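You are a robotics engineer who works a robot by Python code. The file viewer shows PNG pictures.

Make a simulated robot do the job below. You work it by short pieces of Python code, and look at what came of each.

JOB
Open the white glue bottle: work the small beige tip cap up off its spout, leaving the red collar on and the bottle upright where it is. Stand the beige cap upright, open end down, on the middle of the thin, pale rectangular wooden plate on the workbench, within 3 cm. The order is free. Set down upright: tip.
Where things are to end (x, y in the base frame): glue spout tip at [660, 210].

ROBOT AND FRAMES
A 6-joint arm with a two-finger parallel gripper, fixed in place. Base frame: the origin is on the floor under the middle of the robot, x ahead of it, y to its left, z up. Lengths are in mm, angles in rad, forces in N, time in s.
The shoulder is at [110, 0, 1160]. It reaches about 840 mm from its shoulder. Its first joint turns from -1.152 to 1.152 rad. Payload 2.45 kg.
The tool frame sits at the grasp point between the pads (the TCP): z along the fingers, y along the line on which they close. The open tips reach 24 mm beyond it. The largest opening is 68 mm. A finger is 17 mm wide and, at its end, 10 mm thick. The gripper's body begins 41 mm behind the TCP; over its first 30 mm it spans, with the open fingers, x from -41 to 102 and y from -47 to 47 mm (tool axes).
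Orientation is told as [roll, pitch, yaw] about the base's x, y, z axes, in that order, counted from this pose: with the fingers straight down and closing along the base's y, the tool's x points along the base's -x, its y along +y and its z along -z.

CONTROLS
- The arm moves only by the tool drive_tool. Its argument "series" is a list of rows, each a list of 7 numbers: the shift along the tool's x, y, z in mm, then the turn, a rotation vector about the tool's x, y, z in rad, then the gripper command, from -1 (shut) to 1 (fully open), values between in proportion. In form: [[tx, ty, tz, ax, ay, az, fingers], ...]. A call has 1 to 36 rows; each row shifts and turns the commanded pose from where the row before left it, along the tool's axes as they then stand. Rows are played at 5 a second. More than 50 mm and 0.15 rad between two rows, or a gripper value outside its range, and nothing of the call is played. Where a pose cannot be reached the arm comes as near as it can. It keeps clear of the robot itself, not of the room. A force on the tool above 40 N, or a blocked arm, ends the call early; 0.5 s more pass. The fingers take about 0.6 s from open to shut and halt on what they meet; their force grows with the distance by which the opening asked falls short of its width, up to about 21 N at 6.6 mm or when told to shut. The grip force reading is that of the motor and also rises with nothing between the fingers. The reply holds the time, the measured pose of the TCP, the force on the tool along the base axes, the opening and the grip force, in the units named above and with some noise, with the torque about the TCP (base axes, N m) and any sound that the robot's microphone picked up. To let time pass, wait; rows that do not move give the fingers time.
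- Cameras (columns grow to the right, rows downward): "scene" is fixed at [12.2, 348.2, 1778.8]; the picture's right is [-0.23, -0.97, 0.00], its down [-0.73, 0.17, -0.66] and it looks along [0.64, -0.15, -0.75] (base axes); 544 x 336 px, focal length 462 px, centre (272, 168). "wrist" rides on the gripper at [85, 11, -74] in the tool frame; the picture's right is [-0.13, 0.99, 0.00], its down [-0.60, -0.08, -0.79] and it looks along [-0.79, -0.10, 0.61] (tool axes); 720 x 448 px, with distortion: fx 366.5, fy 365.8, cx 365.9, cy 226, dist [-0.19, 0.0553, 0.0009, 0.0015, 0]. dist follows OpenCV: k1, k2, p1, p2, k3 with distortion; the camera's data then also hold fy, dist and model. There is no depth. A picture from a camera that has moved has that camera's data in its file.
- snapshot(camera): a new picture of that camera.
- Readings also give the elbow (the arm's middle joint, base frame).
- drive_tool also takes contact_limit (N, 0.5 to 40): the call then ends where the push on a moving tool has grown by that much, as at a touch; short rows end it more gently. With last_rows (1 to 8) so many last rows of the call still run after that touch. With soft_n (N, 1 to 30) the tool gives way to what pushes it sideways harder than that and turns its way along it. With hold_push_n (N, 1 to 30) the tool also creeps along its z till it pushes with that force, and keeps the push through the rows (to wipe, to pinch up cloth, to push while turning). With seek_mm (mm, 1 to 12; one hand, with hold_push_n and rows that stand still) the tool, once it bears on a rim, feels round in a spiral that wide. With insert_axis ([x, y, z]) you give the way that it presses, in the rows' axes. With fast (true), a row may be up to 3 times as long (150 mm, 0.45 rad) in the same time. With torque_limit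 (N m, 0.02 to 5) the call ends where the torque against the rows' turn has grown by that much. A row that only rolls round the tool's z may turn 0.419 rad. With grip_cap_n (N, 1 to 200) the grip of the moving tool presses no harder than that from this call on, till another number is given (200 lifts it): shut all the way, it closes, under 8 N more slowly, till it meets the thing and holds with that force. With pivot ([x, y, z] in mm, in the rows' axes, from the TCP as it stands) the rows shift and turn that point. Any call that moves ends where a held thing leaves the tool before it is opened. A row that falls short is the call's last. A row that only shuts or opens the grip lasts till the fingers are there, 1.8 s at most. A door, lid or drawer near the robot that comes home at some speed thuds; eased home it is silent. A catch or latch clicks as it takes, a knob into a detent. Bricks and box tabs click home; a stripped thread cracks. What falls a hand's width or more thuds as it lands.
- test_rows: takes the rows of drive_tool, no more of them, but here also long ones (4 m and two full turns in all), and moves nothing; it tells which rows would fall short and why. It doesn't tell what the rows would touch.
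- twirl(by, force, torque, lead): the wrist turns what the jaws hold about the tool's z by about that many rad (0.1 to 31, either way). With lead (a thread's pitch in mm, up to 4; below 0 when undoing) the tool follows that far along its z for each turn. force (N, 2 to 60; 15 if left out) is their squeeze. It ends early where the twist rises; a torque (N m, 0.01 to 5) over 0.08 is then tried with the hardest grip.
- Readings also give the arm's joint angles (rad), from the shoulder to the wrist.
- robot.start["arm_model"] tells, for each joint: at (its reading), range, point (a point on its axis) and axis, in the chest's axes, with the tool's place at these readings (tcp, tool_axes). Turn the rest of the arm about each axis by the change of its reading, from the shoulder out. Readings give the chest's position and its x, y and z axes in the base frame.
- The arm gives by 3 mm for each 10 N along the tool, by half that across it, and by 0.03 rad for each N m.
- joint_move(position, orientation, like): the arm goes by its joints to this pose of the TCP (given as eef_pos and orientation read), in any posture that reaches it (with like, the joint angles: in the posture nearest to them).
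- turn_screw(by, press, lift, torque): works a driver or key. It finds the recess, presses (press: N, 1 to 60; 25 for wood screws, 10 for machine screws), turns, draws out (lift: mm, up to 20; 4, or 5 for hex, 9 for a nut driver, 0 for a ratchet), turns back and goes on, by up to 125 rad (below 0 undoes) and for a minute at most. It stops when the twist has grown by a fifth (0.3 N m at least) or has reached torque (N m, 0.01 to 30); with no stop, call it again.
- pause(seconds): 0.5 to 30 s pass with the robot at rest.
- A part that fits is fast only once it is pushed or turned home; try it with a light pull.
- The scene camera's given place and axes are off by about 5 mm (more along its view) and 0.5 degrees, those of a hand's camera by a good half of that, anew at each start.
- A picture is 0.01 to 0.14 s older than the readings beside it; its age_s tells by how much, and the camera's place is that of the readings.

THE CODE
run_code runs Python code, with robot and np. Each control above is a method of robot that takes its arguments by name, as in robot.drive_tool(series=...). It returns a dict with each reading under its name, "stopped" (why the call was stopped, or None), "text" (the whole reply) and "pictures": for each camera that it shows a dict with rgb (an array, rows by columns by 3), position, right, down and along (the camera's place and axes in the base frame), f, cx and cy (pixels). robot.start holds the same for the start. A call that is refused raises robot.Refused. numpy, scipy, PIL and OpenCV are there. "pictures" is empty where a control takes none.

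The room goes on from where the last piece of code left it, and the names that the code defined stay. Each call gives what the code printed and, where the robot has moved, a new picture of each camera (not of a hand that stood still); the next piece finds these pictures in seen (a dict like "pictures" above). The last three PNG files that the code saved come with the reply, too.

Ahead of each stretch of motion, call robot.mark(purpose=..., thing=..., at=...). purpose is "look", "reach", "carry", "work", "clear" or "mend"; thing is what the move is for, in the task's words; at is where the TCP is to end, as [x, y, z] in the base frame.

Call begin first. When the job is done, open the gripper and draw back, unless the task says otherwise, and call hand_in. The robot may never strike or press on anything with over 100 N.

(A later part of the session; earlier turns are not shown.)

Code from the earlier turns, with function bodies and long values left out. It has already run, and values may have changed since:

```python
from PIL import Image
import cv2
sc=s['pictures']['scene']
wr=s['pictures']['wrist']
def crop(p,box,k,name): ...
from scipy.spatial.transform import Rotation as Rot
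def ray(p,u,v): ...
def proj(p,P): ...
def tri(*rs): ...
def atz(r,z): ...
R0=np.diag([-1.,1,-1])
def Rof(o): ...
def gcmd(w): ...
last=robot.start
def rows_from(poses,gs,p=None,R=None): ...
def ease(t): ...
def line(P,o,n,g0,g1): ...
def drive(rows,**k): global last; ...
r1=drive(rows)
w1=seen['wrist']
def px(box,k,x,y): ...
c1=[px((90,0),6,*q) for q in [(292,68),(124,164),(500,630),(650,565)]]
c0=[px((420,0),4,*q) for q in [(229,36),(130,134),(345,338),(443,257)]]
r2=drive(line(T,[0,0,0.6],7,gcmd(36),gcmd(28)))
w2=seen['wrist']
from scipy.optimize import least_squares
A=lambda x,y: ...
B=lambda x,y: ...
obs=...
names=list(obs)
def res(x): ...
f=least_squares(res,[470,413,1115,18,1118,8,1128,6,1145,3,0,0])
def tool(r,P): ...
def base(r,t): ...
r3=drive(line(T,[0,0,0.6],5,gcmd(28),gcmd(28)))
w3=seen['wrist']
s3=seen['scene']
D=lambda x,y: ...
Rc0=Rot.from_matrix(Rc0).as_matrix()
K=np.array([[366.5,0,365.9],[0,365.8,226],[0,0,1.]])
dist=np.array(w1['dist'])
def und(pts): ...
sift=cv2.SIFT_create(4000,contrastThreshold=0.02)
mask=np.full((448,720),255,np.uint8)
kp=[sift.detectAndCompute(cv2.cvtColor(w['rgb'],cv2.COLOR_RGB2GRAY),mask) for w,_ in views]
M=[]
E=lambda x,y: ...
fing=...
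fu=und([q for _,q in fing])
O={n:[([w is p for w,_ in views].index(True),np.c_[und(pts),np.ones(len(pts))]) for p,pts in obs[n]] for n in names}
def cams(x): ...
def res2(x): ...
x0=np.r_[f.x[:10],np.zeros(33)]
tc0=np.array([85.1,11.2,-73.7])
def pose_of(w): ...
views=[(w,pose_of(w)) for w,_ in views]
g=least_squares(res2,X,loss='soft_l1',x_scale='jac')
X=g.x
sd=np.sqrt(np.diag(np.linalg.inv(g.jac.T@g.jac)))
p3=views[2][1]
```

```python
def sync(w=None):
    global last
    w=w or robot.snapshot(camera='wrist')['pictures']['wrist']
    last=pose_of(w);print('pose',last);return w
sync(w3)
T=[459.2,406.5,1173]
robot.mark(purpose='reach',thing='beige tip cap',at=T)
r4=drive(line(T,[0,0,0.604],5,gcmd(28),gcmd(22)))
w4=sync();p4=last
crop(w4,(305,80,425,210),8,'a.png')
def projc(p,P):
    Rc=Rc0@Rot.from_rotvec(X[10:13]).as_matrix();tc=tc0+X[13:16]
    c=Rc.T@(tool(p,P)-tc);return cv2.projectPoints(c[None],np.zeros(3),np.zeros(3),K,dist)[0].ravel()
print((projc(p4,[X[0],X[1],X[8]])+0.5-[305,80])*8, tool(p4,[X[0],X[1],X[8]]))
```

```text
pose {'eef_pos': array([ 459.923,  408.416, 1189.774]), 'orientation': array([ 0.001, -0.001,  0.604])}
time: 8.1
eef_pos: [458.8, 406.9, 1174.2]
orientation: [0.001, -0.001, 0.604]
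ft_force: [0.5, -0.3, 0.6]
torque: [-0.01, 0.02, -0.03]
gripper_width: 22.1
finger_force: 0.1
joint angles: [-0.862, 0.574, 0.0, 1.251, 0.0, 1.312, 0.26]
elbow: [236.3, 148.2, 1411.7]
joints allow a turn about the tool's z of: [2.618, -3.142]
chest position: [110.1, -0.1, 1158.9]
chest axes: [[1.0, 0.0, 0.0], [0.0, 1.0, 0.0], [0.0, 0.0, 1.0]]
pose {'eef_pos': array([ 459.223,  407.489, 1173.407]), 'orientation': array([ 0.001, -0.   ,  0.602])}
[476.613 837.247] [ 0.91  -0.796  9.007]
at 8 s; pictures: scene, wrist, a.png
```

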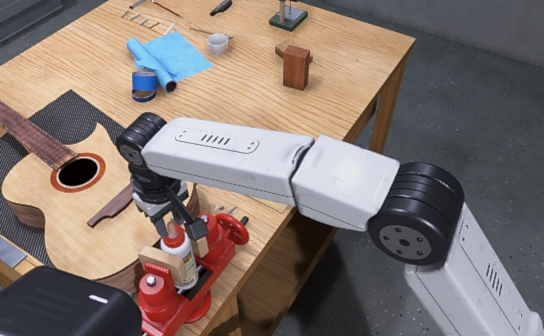

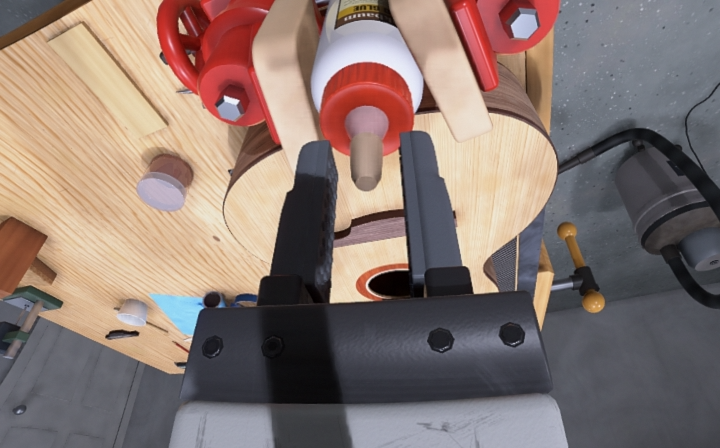

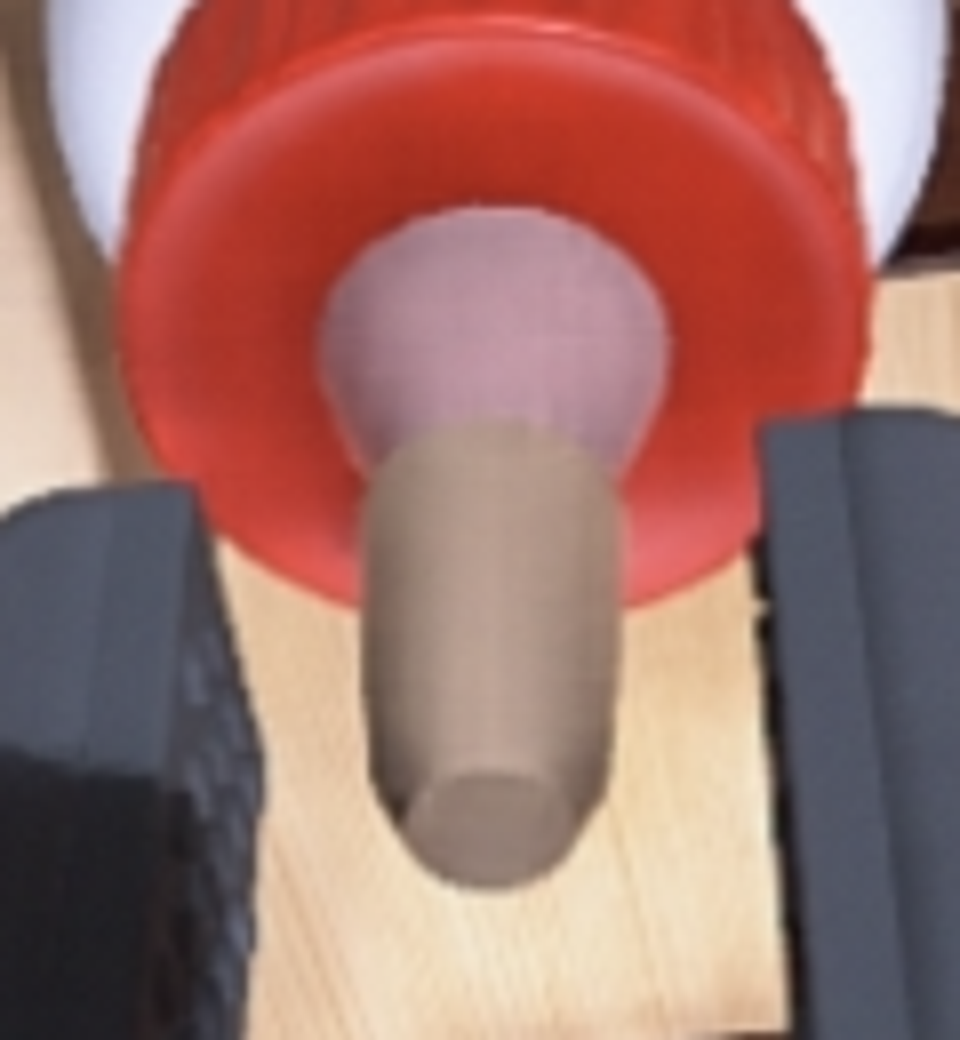

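```python
r5=drive([[0,0,0,0,0,0,gcmd(10)],[0,0,0,0,0,0,-1],[0,0,0,0,0,0,-1]])
w5=sync();p5=last
crop(w5,(305,80,425,210),8,'a.png')
```

```text
time: 9.3
eef_pos: [458.9, 406.7, 1174.1]
orientation: [-0.001, -0.001, 0.601]
ft_force: [-0.4, 0.1, 0.1]
mean force: [0.25, -0.38, 0.07]
torque: [-0.01, 0.01, 0.01]
gripper_width: 10.6
finger_force: 18.7
joint angles: [-0.862, 0.574, 0.0, 1.253, -0.002, 1.312, 0.26]
elbow: [236.3, 148.2, 1411.7]
joints allow a turn about the tool's z of: [2.618, -3.142]
chest position: [110.1, -0.1, 1158.9]
chest axes: [[1.0, 0.0, 0.0], [0.0, 1.0, 0.0], [0.0, 0.0, 1.0]]
pose {'eef_pos': array([ 459.359,  407.31 , 1173.303]), 'orientation': array([ 0.001, -0.   ,  0.602])}
at 9 s; pictures: scene, wrist, a.png
```

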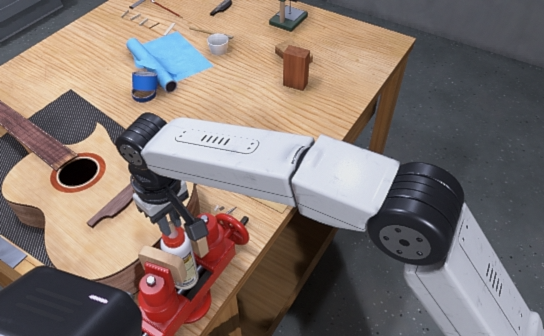

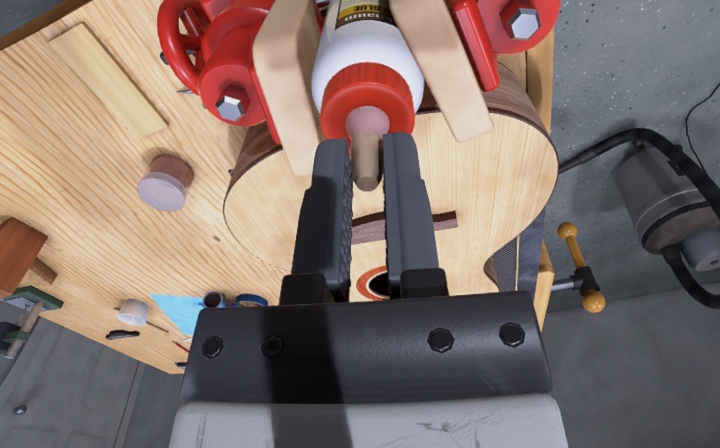

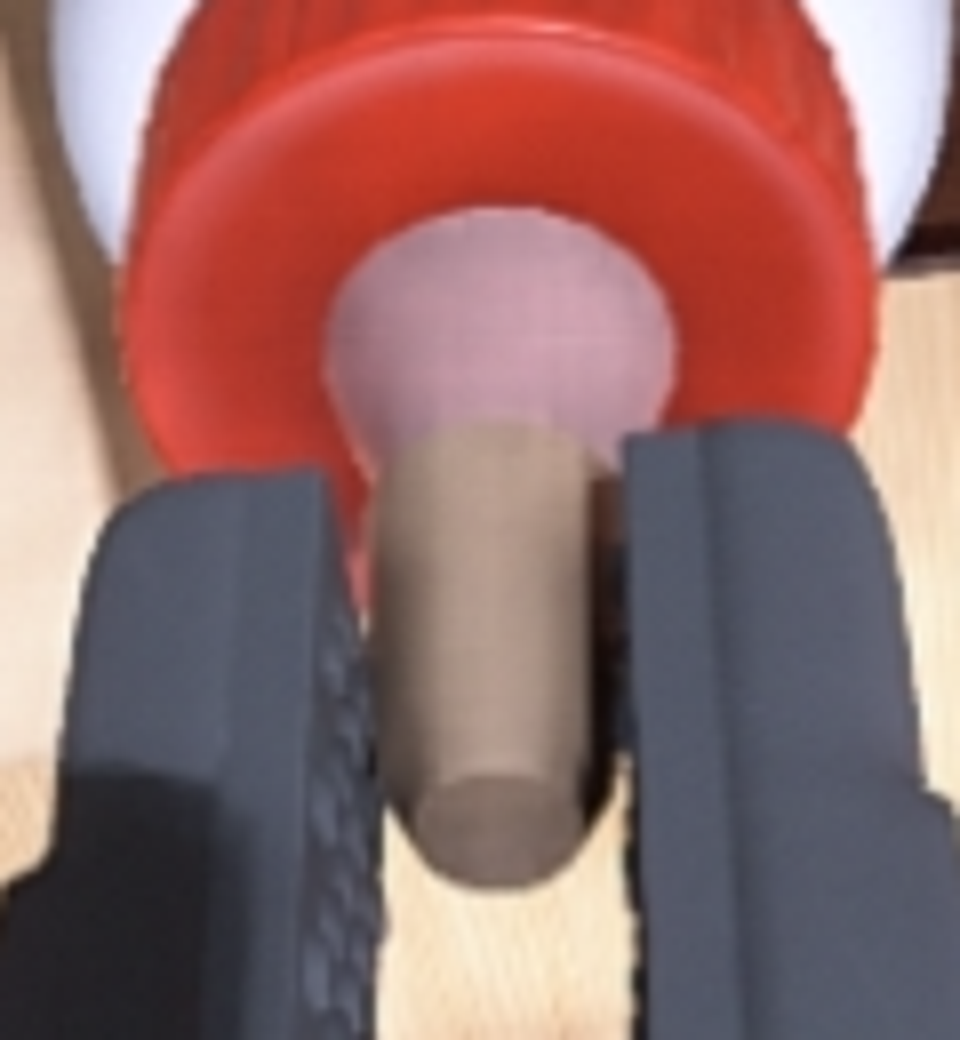

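```python
robot.mark(purpose='work',thing='beige tip cap',at=[459.3,407.2,1177])
tw=[0.08,0.12,0.08,-0.08,-0.12,-0.08]
r6=drive([[0,0,-0.6,0,0,a,-1] for a in tw])
w6=sync();p6=last
crop(w6,(305,80,425,210),8,'a.png')
```

```text
time: 11.0
eef_pos: [458.7, 406.9, 1177.3]
orientation: [-0.002, 0.001, 0.601]
ft_force: [1.0, -0.4, -3.1]
torque: [0.03, -0.02, -0.02]
gripper_width: 10.6
finger_force: 18.2
joint angles: [-0.862, 0.574, 0.0, 1.244, -0.002, 1.323, 0.26]
elbow: [236.3, 148.2, 1411.7]
joints allow a turn about the tool's z of: [2.618, -3.142]
chest position: [110.1, -0.1, 1158.9]
chest axes: [[1.0, 0.0, 0.0], [0.0, 1.0, 0.0], [0.0, 0.0, 1.0]]
pose {'eef_pos': array([ 458.363,  407.641, 1177.519]), 'orientation': array([-0.001,  0.001,  0.605])}
at 11 s; pictures: scene, wrist, a.png
```

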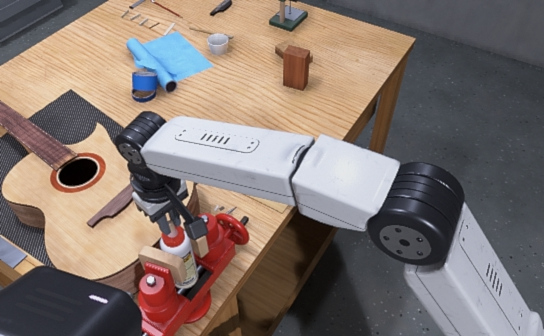

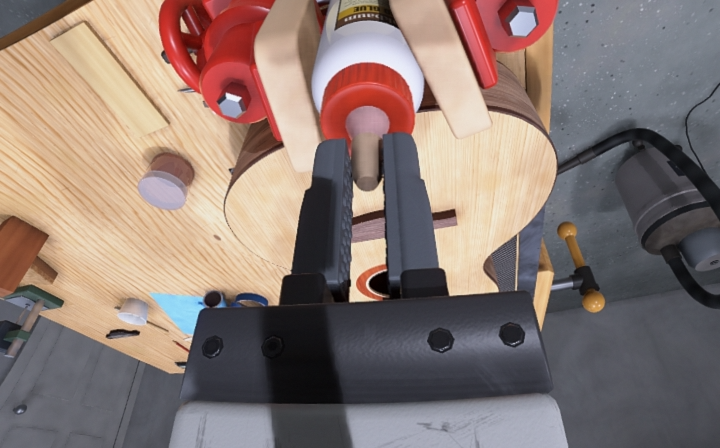

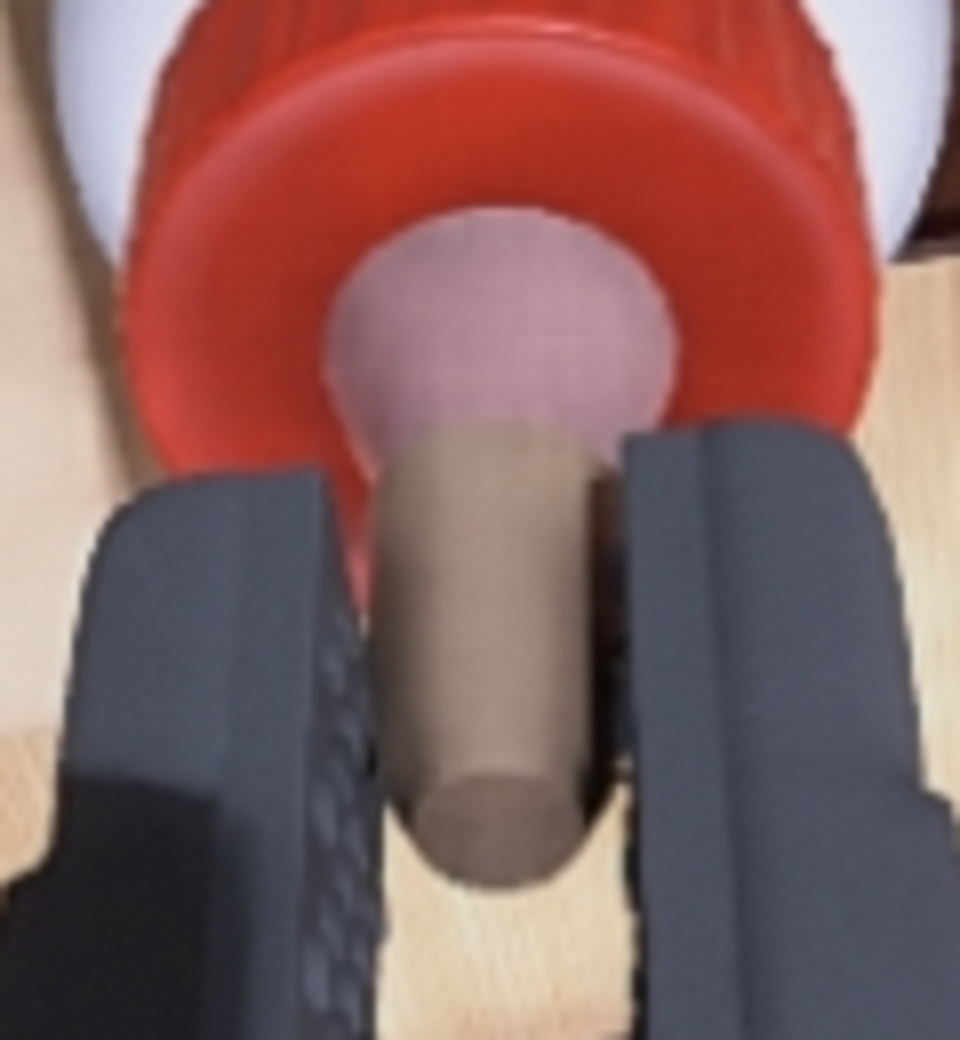

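```python
q=robot.pause(seconds=1.0);print(q['text'])
w7=sync();s7=robot.snapshot(camera='scene')['pictures']['scene']
def side(ps,box,k,name):
    ims=[np.array(Image.fromarray(p['rgb']).crop(box).resize(((box[2]-box[0])*k,(box[3]-box[1])*k),Image.BICUBIC)) for p in ps]
    Image.fromarray(np.hstack(ims)).save(name)
side([w5,w7],(250,0,500,200),3,'a.png')
side([sc,s7],(130,200,255,336),6,'b.png')
crop(w7,(140,0,580,200),3,'c.png')
def shift(a,b,box):
    A_=cv2.cvtColor(a['rgb'],cv2.COLOR_RGB2GRAY).astype(np.float32);B_=cv2.cvtColor(b['rgb'],cv2.COLOR_RGB2GRAY).astype(np.float32)
    W=np.array([[1,0,box[0]],[0,1,box[1]]],np.float32)
    cc,W=cv2.findTransformECC(A_[box[1]:box[3],box[0]:box[2]],B_,W,cv2.MOTION_TRANSLATION,(3,100,1e-6),None,3)
    return W[:,2]-box[:2],round(cc,3)
for n,b in [('collar',(325,55,410,120)),('label',(340,2,392,35)),('captop',(356,170,380,194))]: print(n,shift(w5,w7,b),shift(w4,w5,b))
```

```text
time: 12.0
eef_pos: [458.8, 406.9, 1177.6]
orientation: [-0.002, 0.001, 0.601]
ft_force: [-0.2, 0.5, -2.2]
mean force: [0.23, -0.09, -1.92]
torque: [0.06, -0.03, -0.03]
gripper_width: 10.6
finger_force: 18.1
joint angles: [-0.862, 0.574, 0.0, 1.244, -0.002, 1.323, 0.26]
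elbow: [236.3, 148.2, 1411.7]
chest position: [110.1, -0.1, 1158.9]
chest axes: [[1.0, 0.0, 0.0], [0.0, 1.0, 0.0], [0.0, 0.0, 1.0]]
pose {'eef_pos': array([ 458.485,  407.672, 1177.805]), 'orientation': array([-0.001,  0.001,  0.604])}
collar (array([0.071, 0.094]), 0.999) (array([0.646, 0.145]), 0.998)
label (array([-0.258,  0.382]), 0.996) (array([0.564, 0.123]), 0.999)
captop (array([ 0.08 , -0.235]), 0.997) (array([0.834, 0.251]), 0.97)
at 12 s; pictures: scene, wrist, a.png, b.png, c.png
```

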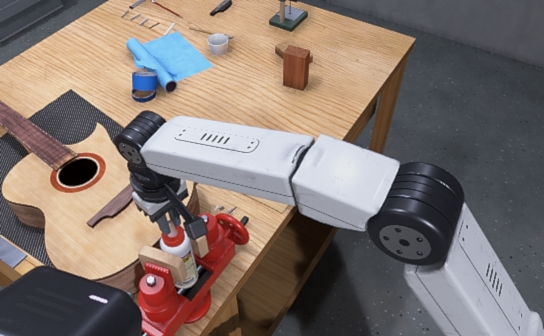

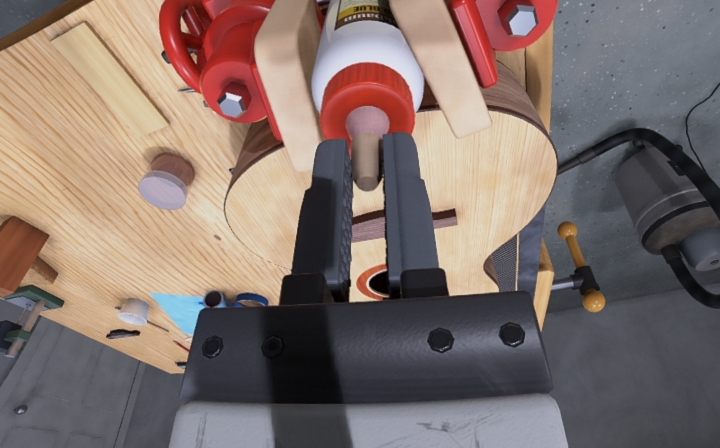

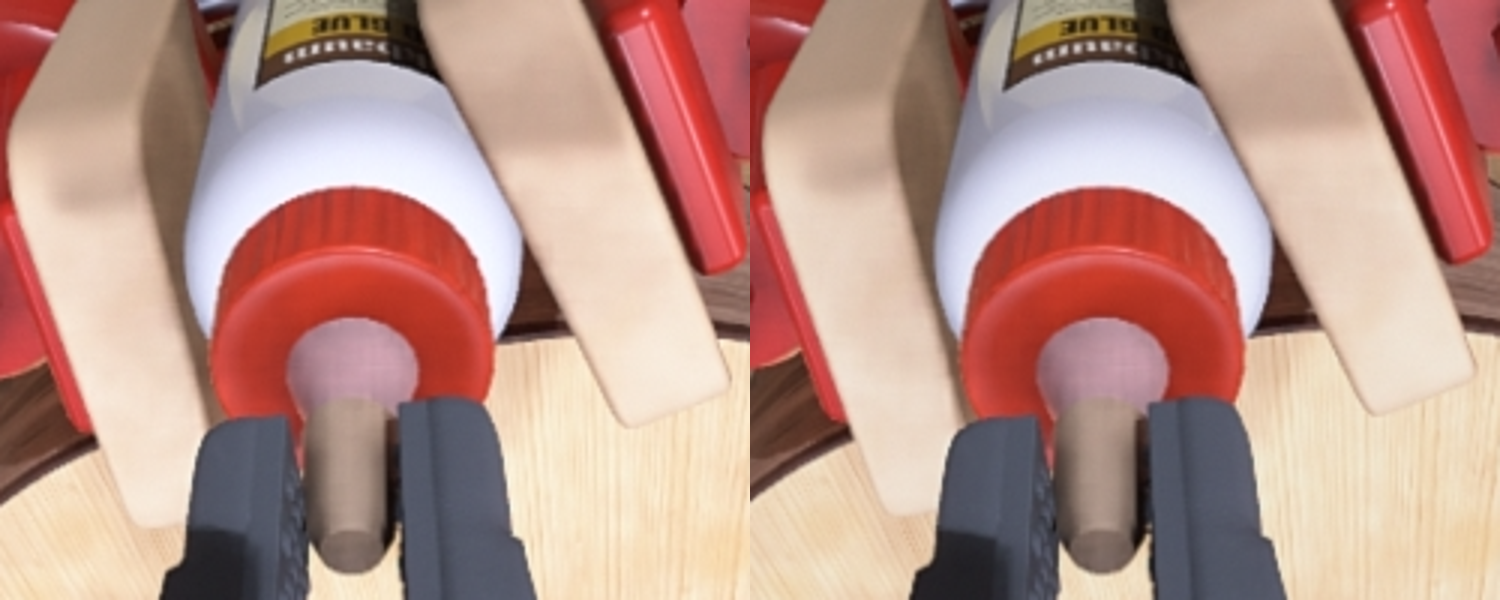

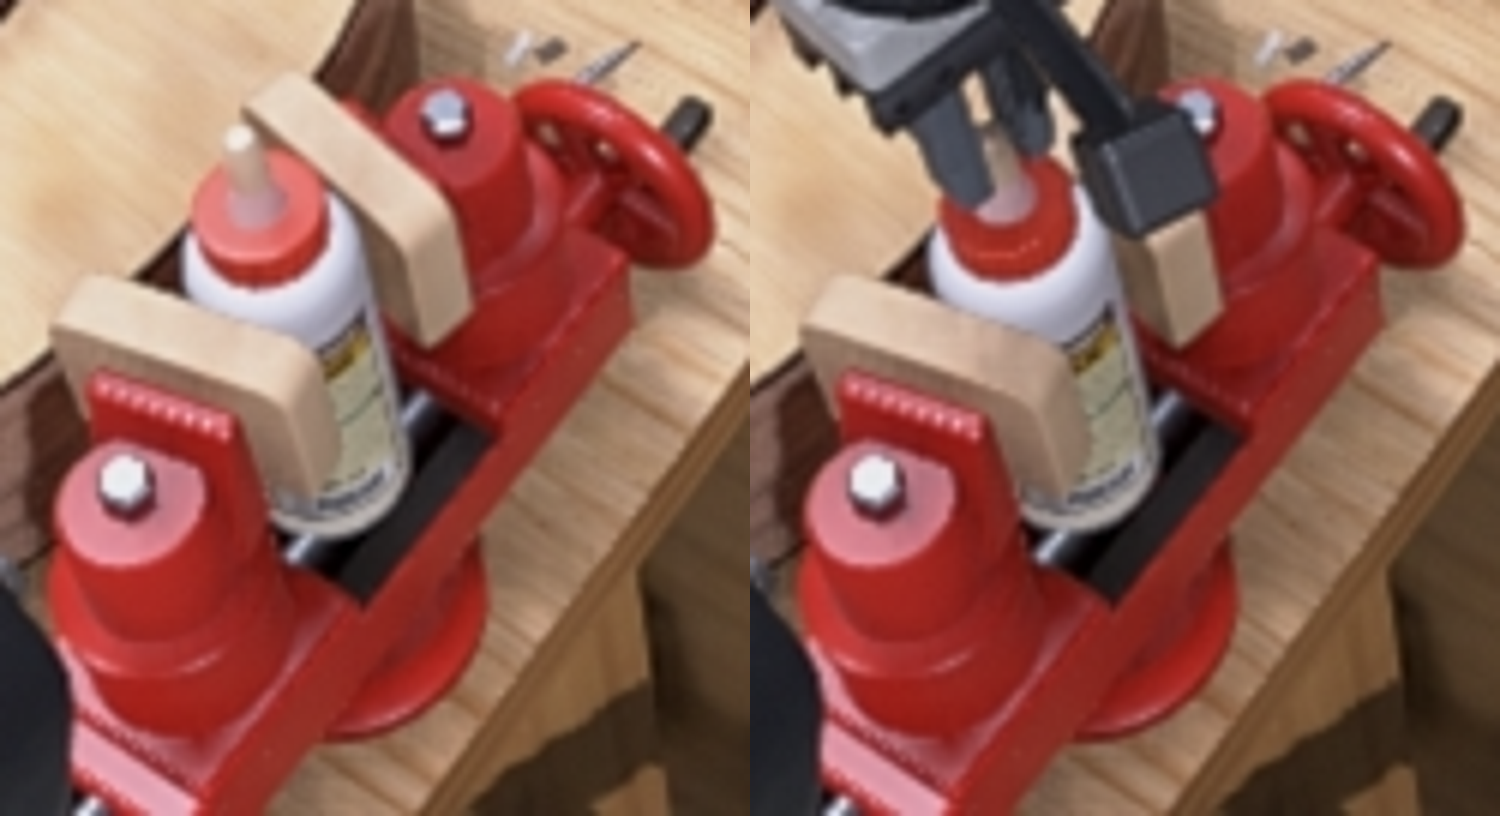

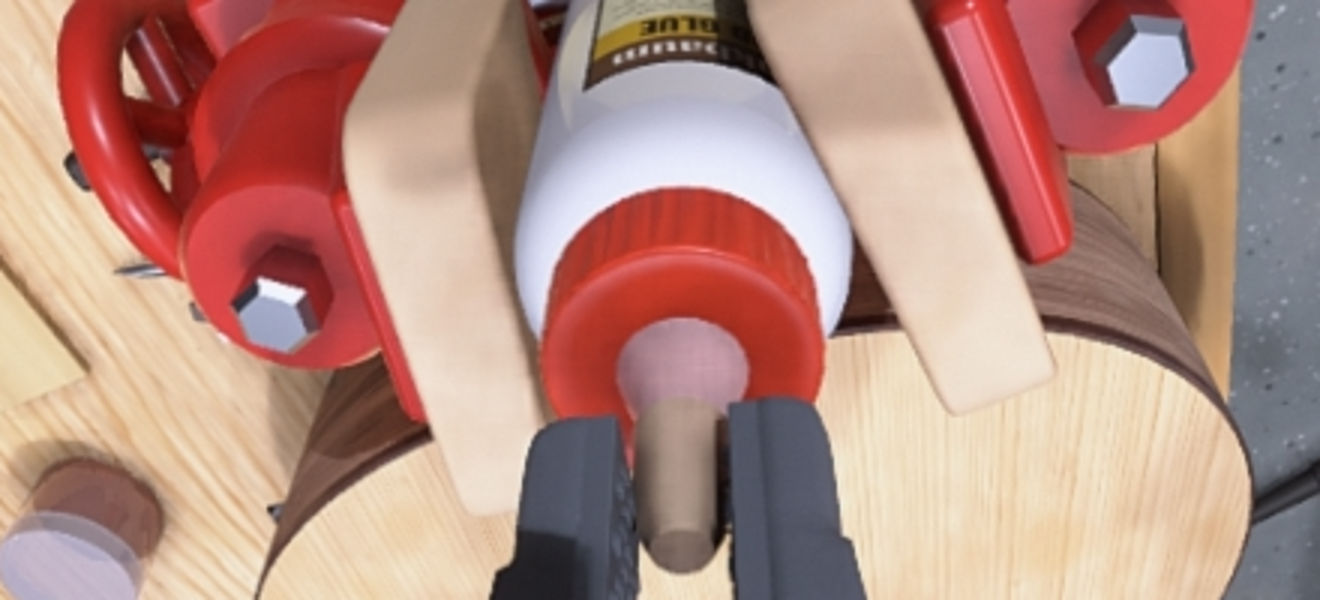

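```python
def rect(p,z,name=None,c=(459,406),h=90,k=5):
    n=2*h*k
    ii,jj=np.meshgrid(np.arange(n),np.arange(n),indexing='ij')
    P=np.stack([c[0]+h-ii/k,c[1]+h-jj/k,np.full(ii.shape,z)],-1).reshape(-1,3).astype(float)
    ps=pose_of(p);Rc=Rc0@Rot.from_rotvec(X[10:13]).as_matrix();tc=tc0+X[13:16]
    cc=((P-ps['eef_pos'])@Rof(ps['orientation'])-tc)@Rc
    x,y=cc[:,0]/cc[:,2],cc[:,1]/cc[:,2];r2_=x*x+y*y;d=1+dist[0]*r2_+dist[1]*r2_**2
    u=366.5*(x*d+2*dist[2]*x*y+dist[3]*(r2_+2*x*x))+365.9;v=365.8*(y*d+dist[2]*(r2_+2*y*y)+2*dist[3]*x*y)+226
    return cv2.remap(p['rgb'],u.reshape(n,n).astype(np.float32),v.reshape(n,n).astype(np.float32),cv2.INTER_CUBIC)
F=lambda x,y:px((140,0),3,x,y);G=lambda x,y:px((180,0),4,x,y)
print(tri(ray(w1,*G(915,305)),ray(w7,*F(953,415))))
print(tri(ray(w1,*G(997,270)),ray(w7,*F(1056,376))))
print(tri(ray(w1,*G(497,408)),ray(w7,*F(468,516))))
print(tri(ray(w1,*G(410,62)),ray(w7,*F(343,135))))
Image.fromarray(np.hstack([rect(w1,1112,k=4),rect(w4,1112,k=4)])).save('a.png')
```

```text
(array([ 462.083,  458.956, 1111.151]), [0.16, 0.16])
(array([ 448.111,  468.765, 1110.955]), [0.55, 0.55])
(array([ 518.451,  395.878, 1112.79 ]), [0.45, 0.45])
(array([ 458.047,  357.543, 1113.81 ]), [0.3, 0.3])
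at 12 s; pictures: a.png
```

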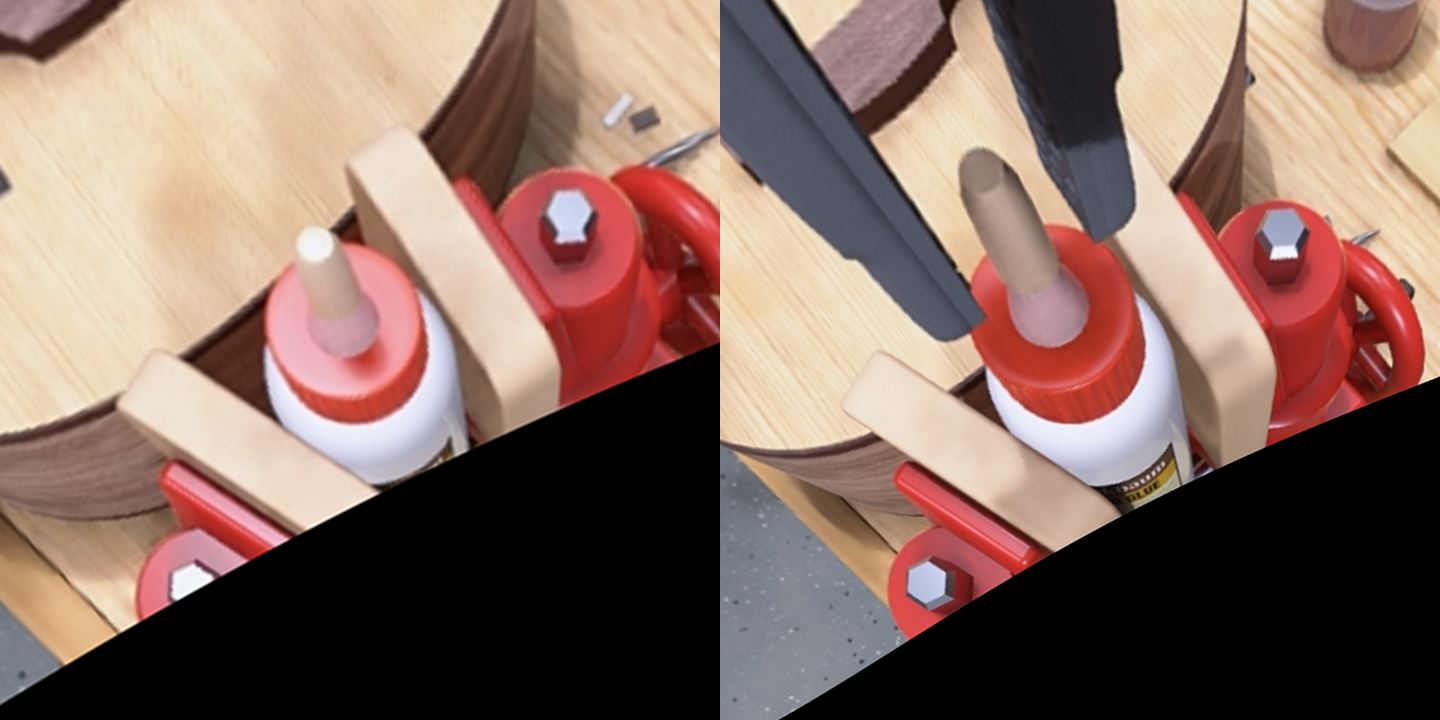

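```python
def report(ref=None):
    global wl,pl
    r=last
    R=Rof(r['orientation'])
    if 'mean force' in r: print('F tool',R.T@np.array(r['mean force']),'T tool',R.T@np.array(r['torque']))
    wl=sync();pl=last
    for n,b in [('collar',(325,55,410,120)),('spout',(343,100,392,128)),('label',(340,2,392,35)),('captop',(356,170,380,194))]:
        try: print(n,shift(ref or w5,wl,b))
        except Exception as e: print(n,'no match')
    side([ref or w5,wl],(250,0,500,200),3,'a.png')
still=[0,0,0,0,0,0,-1]
robot.mark(purpose='work',thing='beige tip cap',at=[457,406,1175])
r8=drive([[0.5,-0.1,0.7,0,0,0,-1]]*4+[still]*3)
report()
```

```text
time: 13.5
eef_pos: [458.3, 405.1, 1173.8]
orientation: [-0.002, -0.001, 0.601]
ft_force: [0.1, 0.7, -0.1]
mean force: [1.12, 0.39, 0.08]
torque: [0.02, -0.05, 0.0]
gripper_width: 10.6
finger_force: 18.9
joint angles: [-0.862, 0.569, 0.0, 1.26, -0.002, 1.311, 0.262]
elbow: [235.7, 146.5, 1409.7]
joints allow a turn about the tool's z of: [2.618, -3.142]
chest position: [110.1, -0.1, 1158.9]
chest axes: [[1.0, 0.0, 0.0], [0.0, 1.0, 0.0], [0.0, 0.0, 1.0]]
F tool [-1.144 -0.312 -0.078] T tool [ 0.012 -0.053  0.   ]
pose {'eef_pos': array([ 458.321,  406.11 , 1174.363]), 'orientation': array([0.   , 0.   , 0.603])}
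collar (array([0.797, 2.13 ]), 0.994)
spout (array([0.541, 1.011]), 0.998)
label (array([1.198, 4.644]), 0.984)
captop (array([-0.202, -0.991]), 0.996)
at 14 s; pictures: scene, wrist, a.png
```

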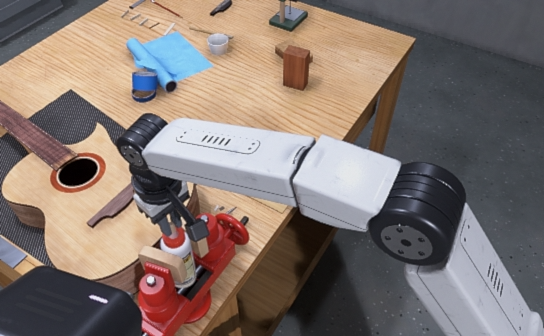

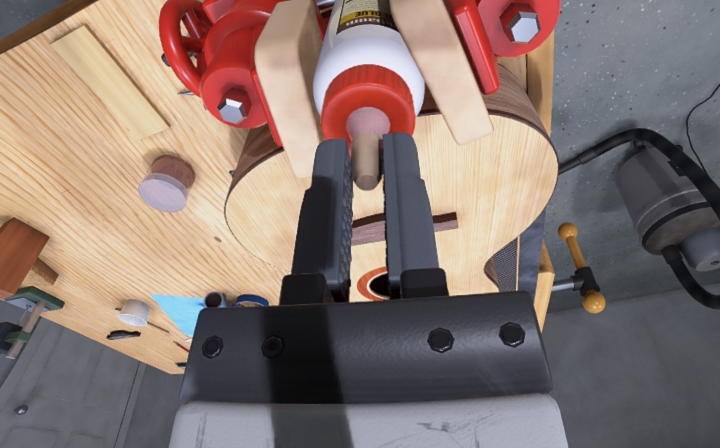

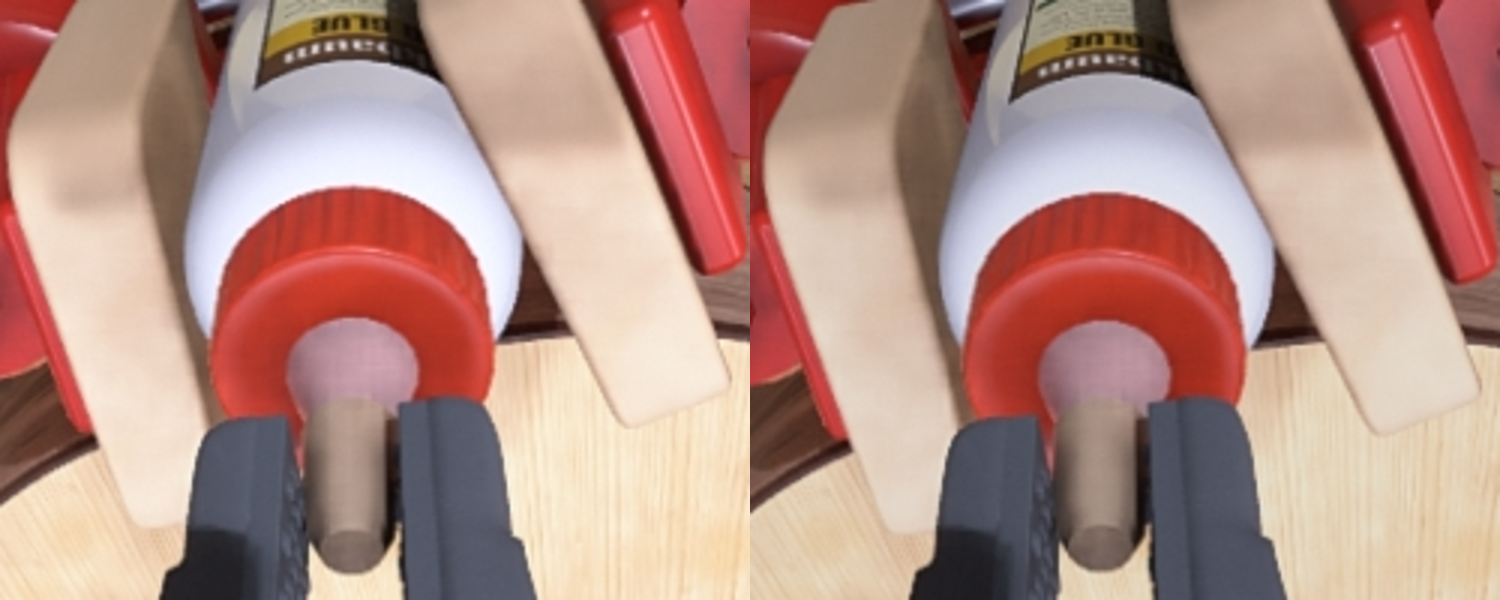

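```python
Rc=Rc0@Rot.from_rotvec(X[10:13]).as_matrix();tc=tc0+X[13:16]
def pt(Pt):
    cc=(np.atleast_2d(Pt)-tc)@Rc
    x,y=cc[:,0]/cc[:,2],cc[:,1]/cc[:,2];r2_=x*x+y*y;d=1+dist[0]*r2_+dist[1]*r2_**2
    return np.c_[366.5*(x*d+2*dist[2]*x*y+dist[3]*(r2_+2*x*x))+365.9,365.8*(y*d+dist[2]*(r2_+2*y*y)+2*dist[3]*x*y)+226]
from scipy.ndimage import map_coordinates,gaussian_filter
ax0=np.array([1.0,0.0,0.0])
def ring(rad,z,a0,a1,n):
    a=np.linspace(a0,a1,n);return np.c_[rad*np.cos(a),rad*np.sin(a),np.full(n,z)]+ax0
Pb=np.vstack([ring(r_,40.6,-1.5,1.5,60) for r_ in np.arange(7,10,0.4)]+[ring(r_,54,-1.2,1.2,90) for r_ in np.arange(16.5,20,0.4)]+[ring(r_,41,s*1.3,s*1.8,20) for r_ in np.arange(17,19,0.4) for s in(-1,)]+[ring(24,z,-0.65,0.6,60) for z in np.arange(78,108,0.8)])
Pc=np.vstack([ring(r_,9,-1.2,1.2,30) for r_ in np.arange(2.6,4.4,0.2)])
def samp(im,uv): return np.stack([map_coordinates(im[...,c],[uv[:,1],uv[:,0]],order=1,mode='nearest') for c in range(3)],-1)
def blur(w,s): return gaussian_filter(w['rgb'].astype(float),(s,s,0))
piv=ax0+[0,0,22]
def mv(x,P): return (P-piv)@Rot.from_rotvec(x[3:6]).as_matrix().T+piv+x[:3]
def bottle(w,x0=None):
    x=np.zeros(6) if x0 is None else np.array(x0,float)
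    for s in (3,1.5,0.8):
        a=samp(blur(w5,s),pt(Pb));im=blur(w,s)
        def rr(x):
            b=samp(im,pt(mv(x,Pb)));return np.r_[((b*a.mean()/b.mean()-a)/8).ravel(),x[:2]*10]
        x=least_squares(rr,x,loss='soft_l1',x_scale=[1,1,1,.02,.02,.05],diff_step=None,jac='3-point').x
    return x
for w in (w4,w7,wl): print(bottle(w))
w8=wl;p8=pl
im=np.array(Image.fromarray(w5['rgb']).crop((290,0,450,200)).resize((800,1000),Image.BICUBIC))
for u,v in pt(np.vstack([Pb[::3],Pc[::3]])): cv2.circle(im,(int((u+.5-290)*5),int((v+.5)*5)),1,(0,255,0),-1)
Image.fromarray(im).save('a.png')
```

```text
[ 0.055 -0.237  0.041  0.     0.    -0.001]
[ 0.016  0.054  0.019  0.001 -0.003 -0.01 ]
[-0.145  0.028  0.179 -0.005 -0.037 -0.012]
at 14 s; pictures: a.png
```

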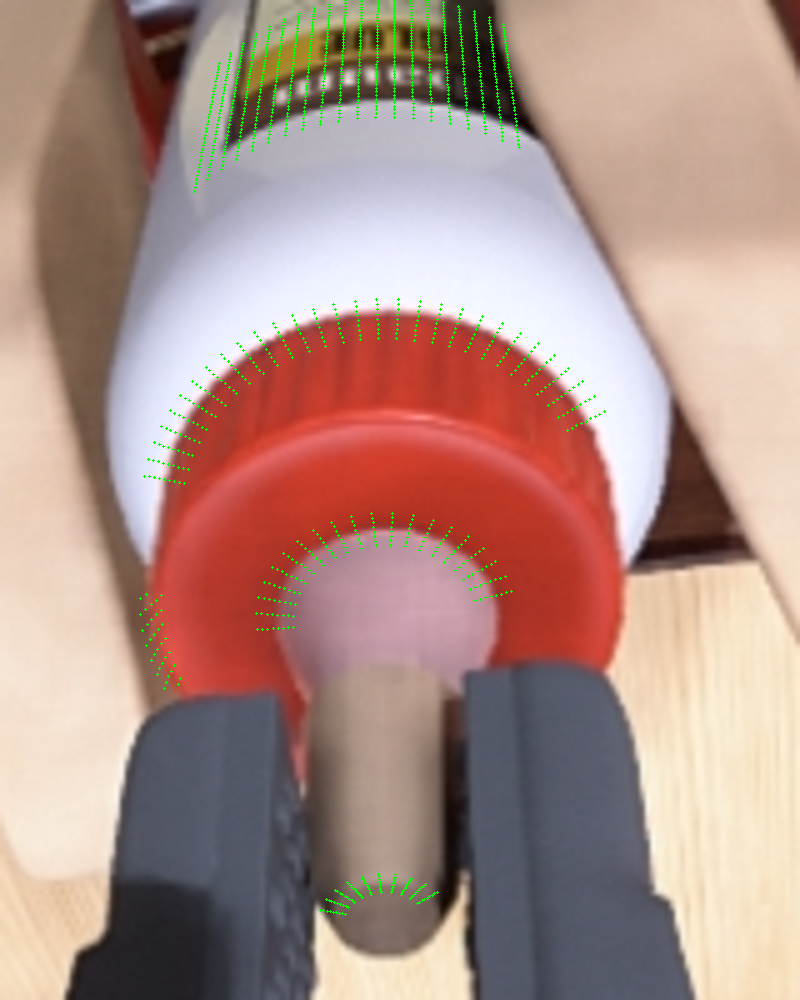

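```python
xb=bottle(w8)
R5=Rof(p5['orientation']);AX=p5['eef_pos']+R5@piv
Rn=R5@Rot.from_rotvec(xb[3:]).as_matrix().T
pn=AX+[0,0,2.0]-Rn@(piv+xb[:3])
ydir=R5[:,1]
p,R=last['eef_pos'],Rof(last['orientation']);rv=Rot.from_matrix(R.T@Rn).as_rotvec()
poses=[(p+(pn-p)*s,R@Rot.from_rotvec(rv*s).as_matrix()) for s in (0.3,0.7,1)]+[(pn-ydir*s,Rn) for s in (0.5,1.0)]
rows=rows_from(poses,[-1]*5);print(np.array(rows))
robot.mark(purpose='work',thing='beige tip cap',at=[float(v) for v in poses[-1][0]])
r9=drive(rows+[still]*3)
report()
def state(x0=None):
    global xb
    xb=bottle(wl,xb if x0 is None else x0);R=Rof(pl['orientation'])
    print('in grip',xb,'\nbottle shift (grasp axes)',R5.T@(pl['eef_pos']+R@(piv+xb[:3])-AX),'turn',Rot.from_matrix(R5.T@R@Rot.from_rotvec(xb[3:]).as_matrix()).as_rotvec())
state()
```

```text
[[-0.663  0.142 -0.322  0.001  0.011  0.004 -1.   ]
 [-0.878  0.192 -0.439  0.002  0.015  0.005 -1.   ]
 [-0.653  0.147 -0.339  0.001  0.011  0.004 -1.   ]
 [-0.006 -0.5    0.003  0.     0.    -0.    -1.   ]
 [-0.006 -0.5    0.003  0.     0.     0.    -1.   ]]
time: 15.2
eef_pos: [459.0, 407.0, 1175.0]
orientation: [-0.005, 0.031, 0.591]
ft_force: [-0.7, 0.1, -1.6]
mean force: [-1.05, 0.69, -1.72]
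torque: [0.02, 0.02, 0.0]
gripper_width: 10.6
finger_force: 18.7
joint angles: [-0.859, 0.595, 0.0, 1.216, 0.003, 1.36, 0.267]
elbow: [242.7, 152.2, 1404.6]
joints allow a turn about the tool's z of: [2.618, -3.142]
chest position: [110.1, -0.1, 1158.9]
chest axes: [[1.0, 0.0, 0.0], [0.0, 1.0, 0.0], [0.0, 0.0, 1.0]]
F tool [0.434 1.167 1.728] T tool [-0.028  0.005 -0.001]
pose {'eef_pos': array([ 459.769,  405.202, 1175.134]), 'orientation': array([-0.003,  0.032,  0.593])}
collar (array([1.756, 3.066]), 0.99)
spout (array([1.057, 1.621]), 0.997)
label (array([3.005, 6.353]), 0.971)
captop (array([-0.322, -1.605]), 0.992)
in grip [-0.375 -0.058  0.456 -0.02  -0.05  -0.021] 
bottle shift (grasp axes) [ 1.208 -2.11  -1.411] turn [-0.016 -0.018 -0.012]
at 15 s; pictures: scene, wrist, a.png
```

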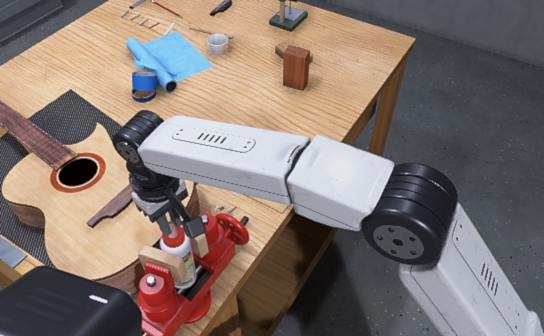

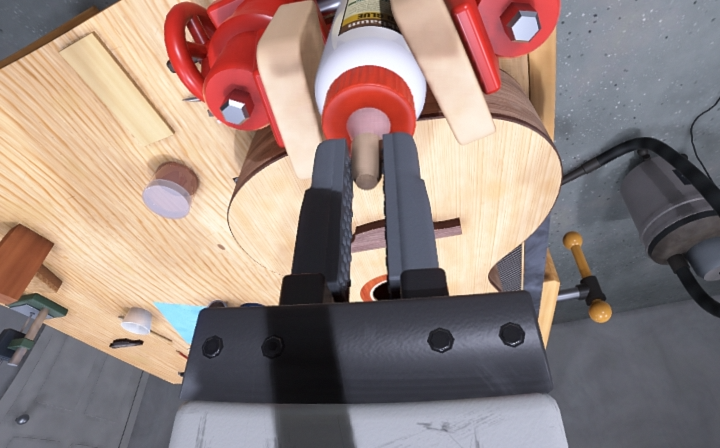

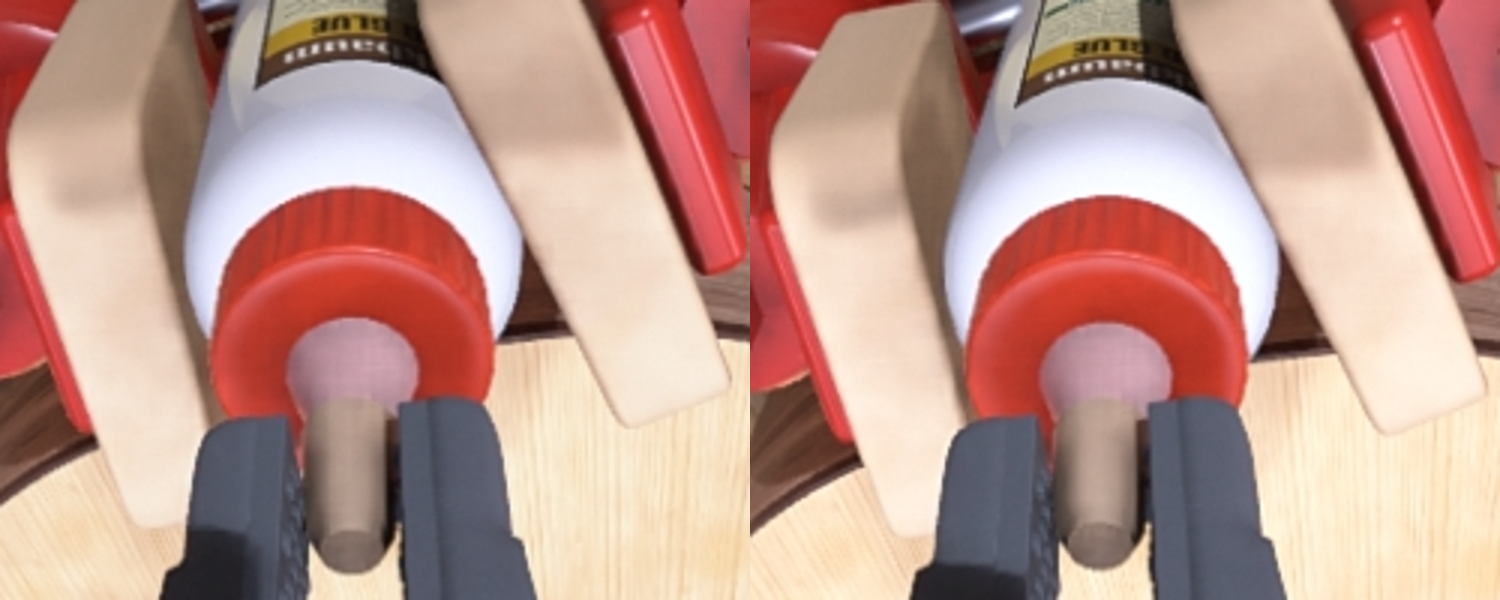

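```python
w9=wl;p9=pl
def about(steps):
    """steps: (shift in grasp axes, world-ish turn in grasp axes) about the cap's pivot"""
    p,R=np.array(last['eef_pos'],float),Rof(last['orientation']);poses=[]
    for t,a in steps:
        c=p+R@piv
        Q=Rot.from_rotvec(R5@np.array(a,float)).as_matrix()
        R=Q@R;p=c+R5@np.array(t,float)-R@piv;poses.append((p,R))
    return rows_from(poses,[-1]*len(poses))
robot.mark(purpose='work',thing='beige tip cap',at=[460.5,404,1176])
rows=about([((0,-0.6,0),(0,0,0))]*3+[((0,0,-0.4),(0,0,-0.07))]*3)
r10=drive(rows+[still]*3)
report();state()
```

```text
time: 17.1
eef_pos: [459.2, 405.8, 1174.2]
orientation: [0.0, 0.035, 0.804]
ft_force: [-2.6, 3.0, -3.9]
mean force: [-1.68, 3.4, -3.95]
torque: [0.12, 0.05, -0.01]
gripper_width: 10.6
finger_force: 19.1
joint angles: [-0.859, 0.595, 0.0, 1.216, 0.002, 1.365, 0.054]
elbow: [242.7, 152.2, 1404.6]
joints allow a turn about the tool's z of: [2.967, -2.967]
chest position: [110.1, 0.0, 1158.9]
chest axes: [[1.0, 0.0, 0.0], [0.0, 1.0, -0.0001], [0.0, 0.0001, 1.0]]
F tool [-1.42   3.569  3.903] T tool [-0.12  -0.052  0.006]
pose {'eef_pos': array([ 458.984,  405.673, 1175.049]), 'orientation': array([0.002, 0.037, 0.805])}
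collar (array([2.48 , 4.491]), 0.983)
spout (array([1.973, 2.311]), 0.986)
label no match
captop (array([-1.299, -1.927]), 0.985)
in grip [-0.52  -0.168  0.777 -0.031 -0.07   0.199] 
bottle shift (grasp axes) [ 1.518 -1.542 -1.005] turn [-0.032 -0.029 -0.004]
at 17 s; pictures: scene, wrist, a.png
```

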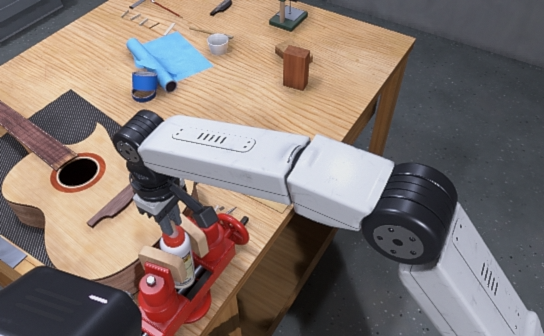

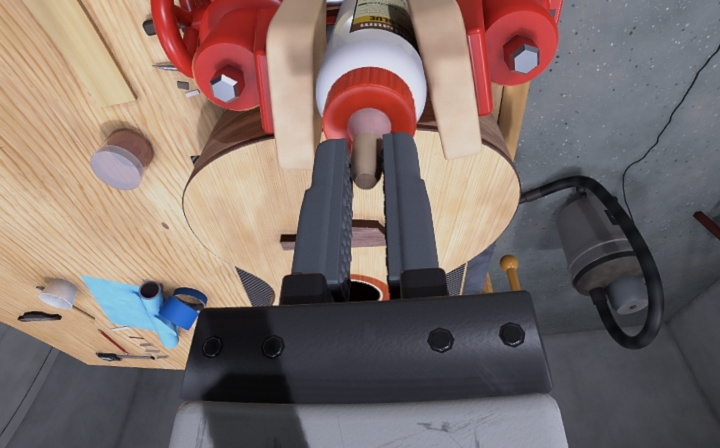

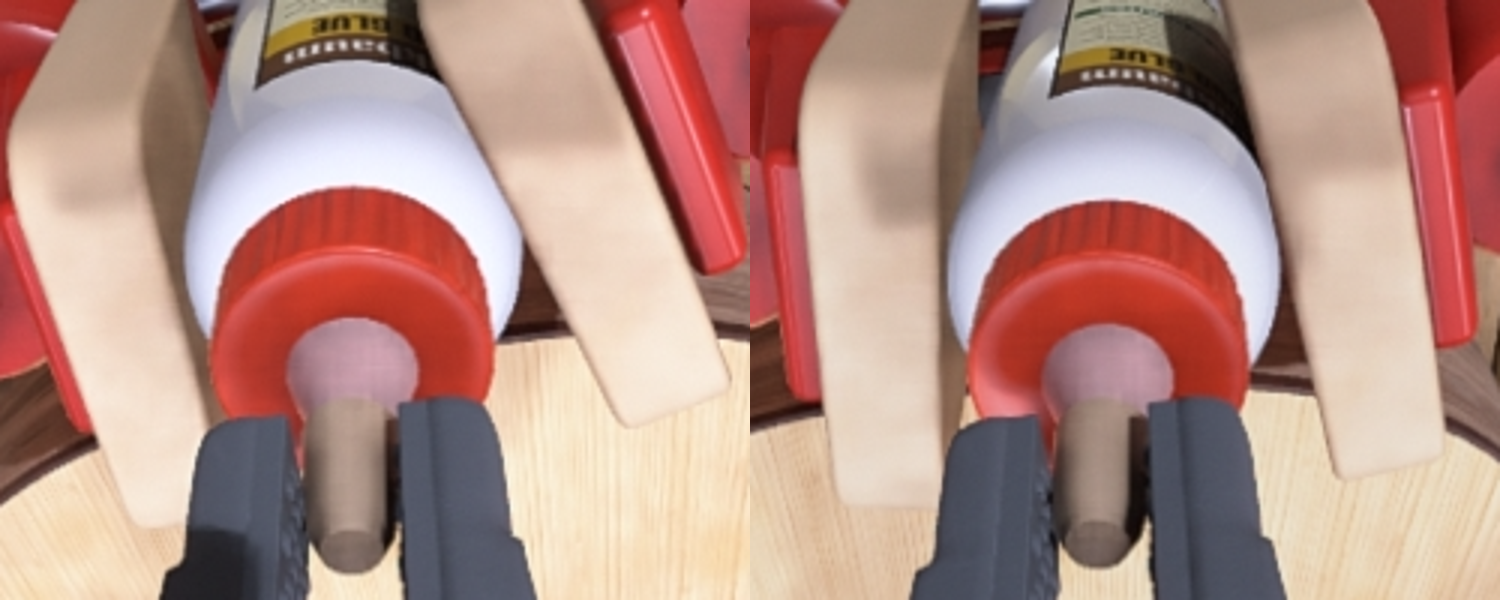

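```python
w10=wl;p10=pl
def capslip():
    top=ax0+[0,0,9.0]
    d=pt(mv(xb,top[None]))[0]-pt(top)[0]
    print('cap top if fixed to the bottle',d)
capslip()
def twist(seq):
    a=Rot.from_rotvec(xb[3:]).apply([0,0,1.]);c=piv+xb[:3];rows=[]
    for ang,up in seq:
        Q=Rot.from_rotvec(a*ang);t=c-Q.apply(c)-a*up
        rows.append([*map(float,t),*map(float,a*ang),-1])
    return rows
robot.mark(purpose='work',thing='beige tip cap',at=[459,405.5,1178])
r11=drive(twist([(0.08,0.3),(0.12,0.3),(0.08,0.3),(-0.08,0.3),(-0.12,0.3),(-0.08,0.3)])+[still]*3)
report();state();capslip()
```

```text
cap top if fixed to the bottle [-1.644 -2.597]
time: 19.0
eef_pos: [461.7, 404.5, 1177.9]
orientation: [-0.002, 0.037, 0.801]
ft_force: [-0.1, 1.2, -1.5]
mean force: [-0.16, 0.26, -1.9]
torque: [-0.04, -0.01, 0.01]
gripper_width: 10.6
finger_force: 18.4
joint angles: [-0.857, 0.597, 0.0, 1.208, 0.0, 1.374, 0.056]
elbow: [242.7, 152.2, 1404.6]
joints allow a turn about the tool's z of: [2.793, -2.967]
chest position: [110.1, -0.1, 1158.9]
chest axes: [[1.0, 0.0, 0.0], [0.0, 1.0, 0.0], [0.0, 0.0, 1.0]]
F tool [-0.146  0.3    1.895] T tool [ 0.035  0.022 -0.009]
pose {'eef_pos': array([ 460.828,  404.974, 1178.137]), 'orientation': array([0.001, 0.038, 0.803])}
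collar (array([3.73 , 5.709]), 0.976)
spout (array([2.78 , 2.955]), 0.984)
label no match
captop (array([-1.796, -2.59 ]), 0.987)
in grip [-1.039 -0.276  1.435 -0.05  -0.084  0.197] 
bottle shift (grasp axes) [-0.108 -3.182 -3.417] turn [-0.051 -0.041 -0.003]
cap top if fixed to the bottle [-2.531 -3.312]
at 19 s; pictures: scene, wrist, a.png
```

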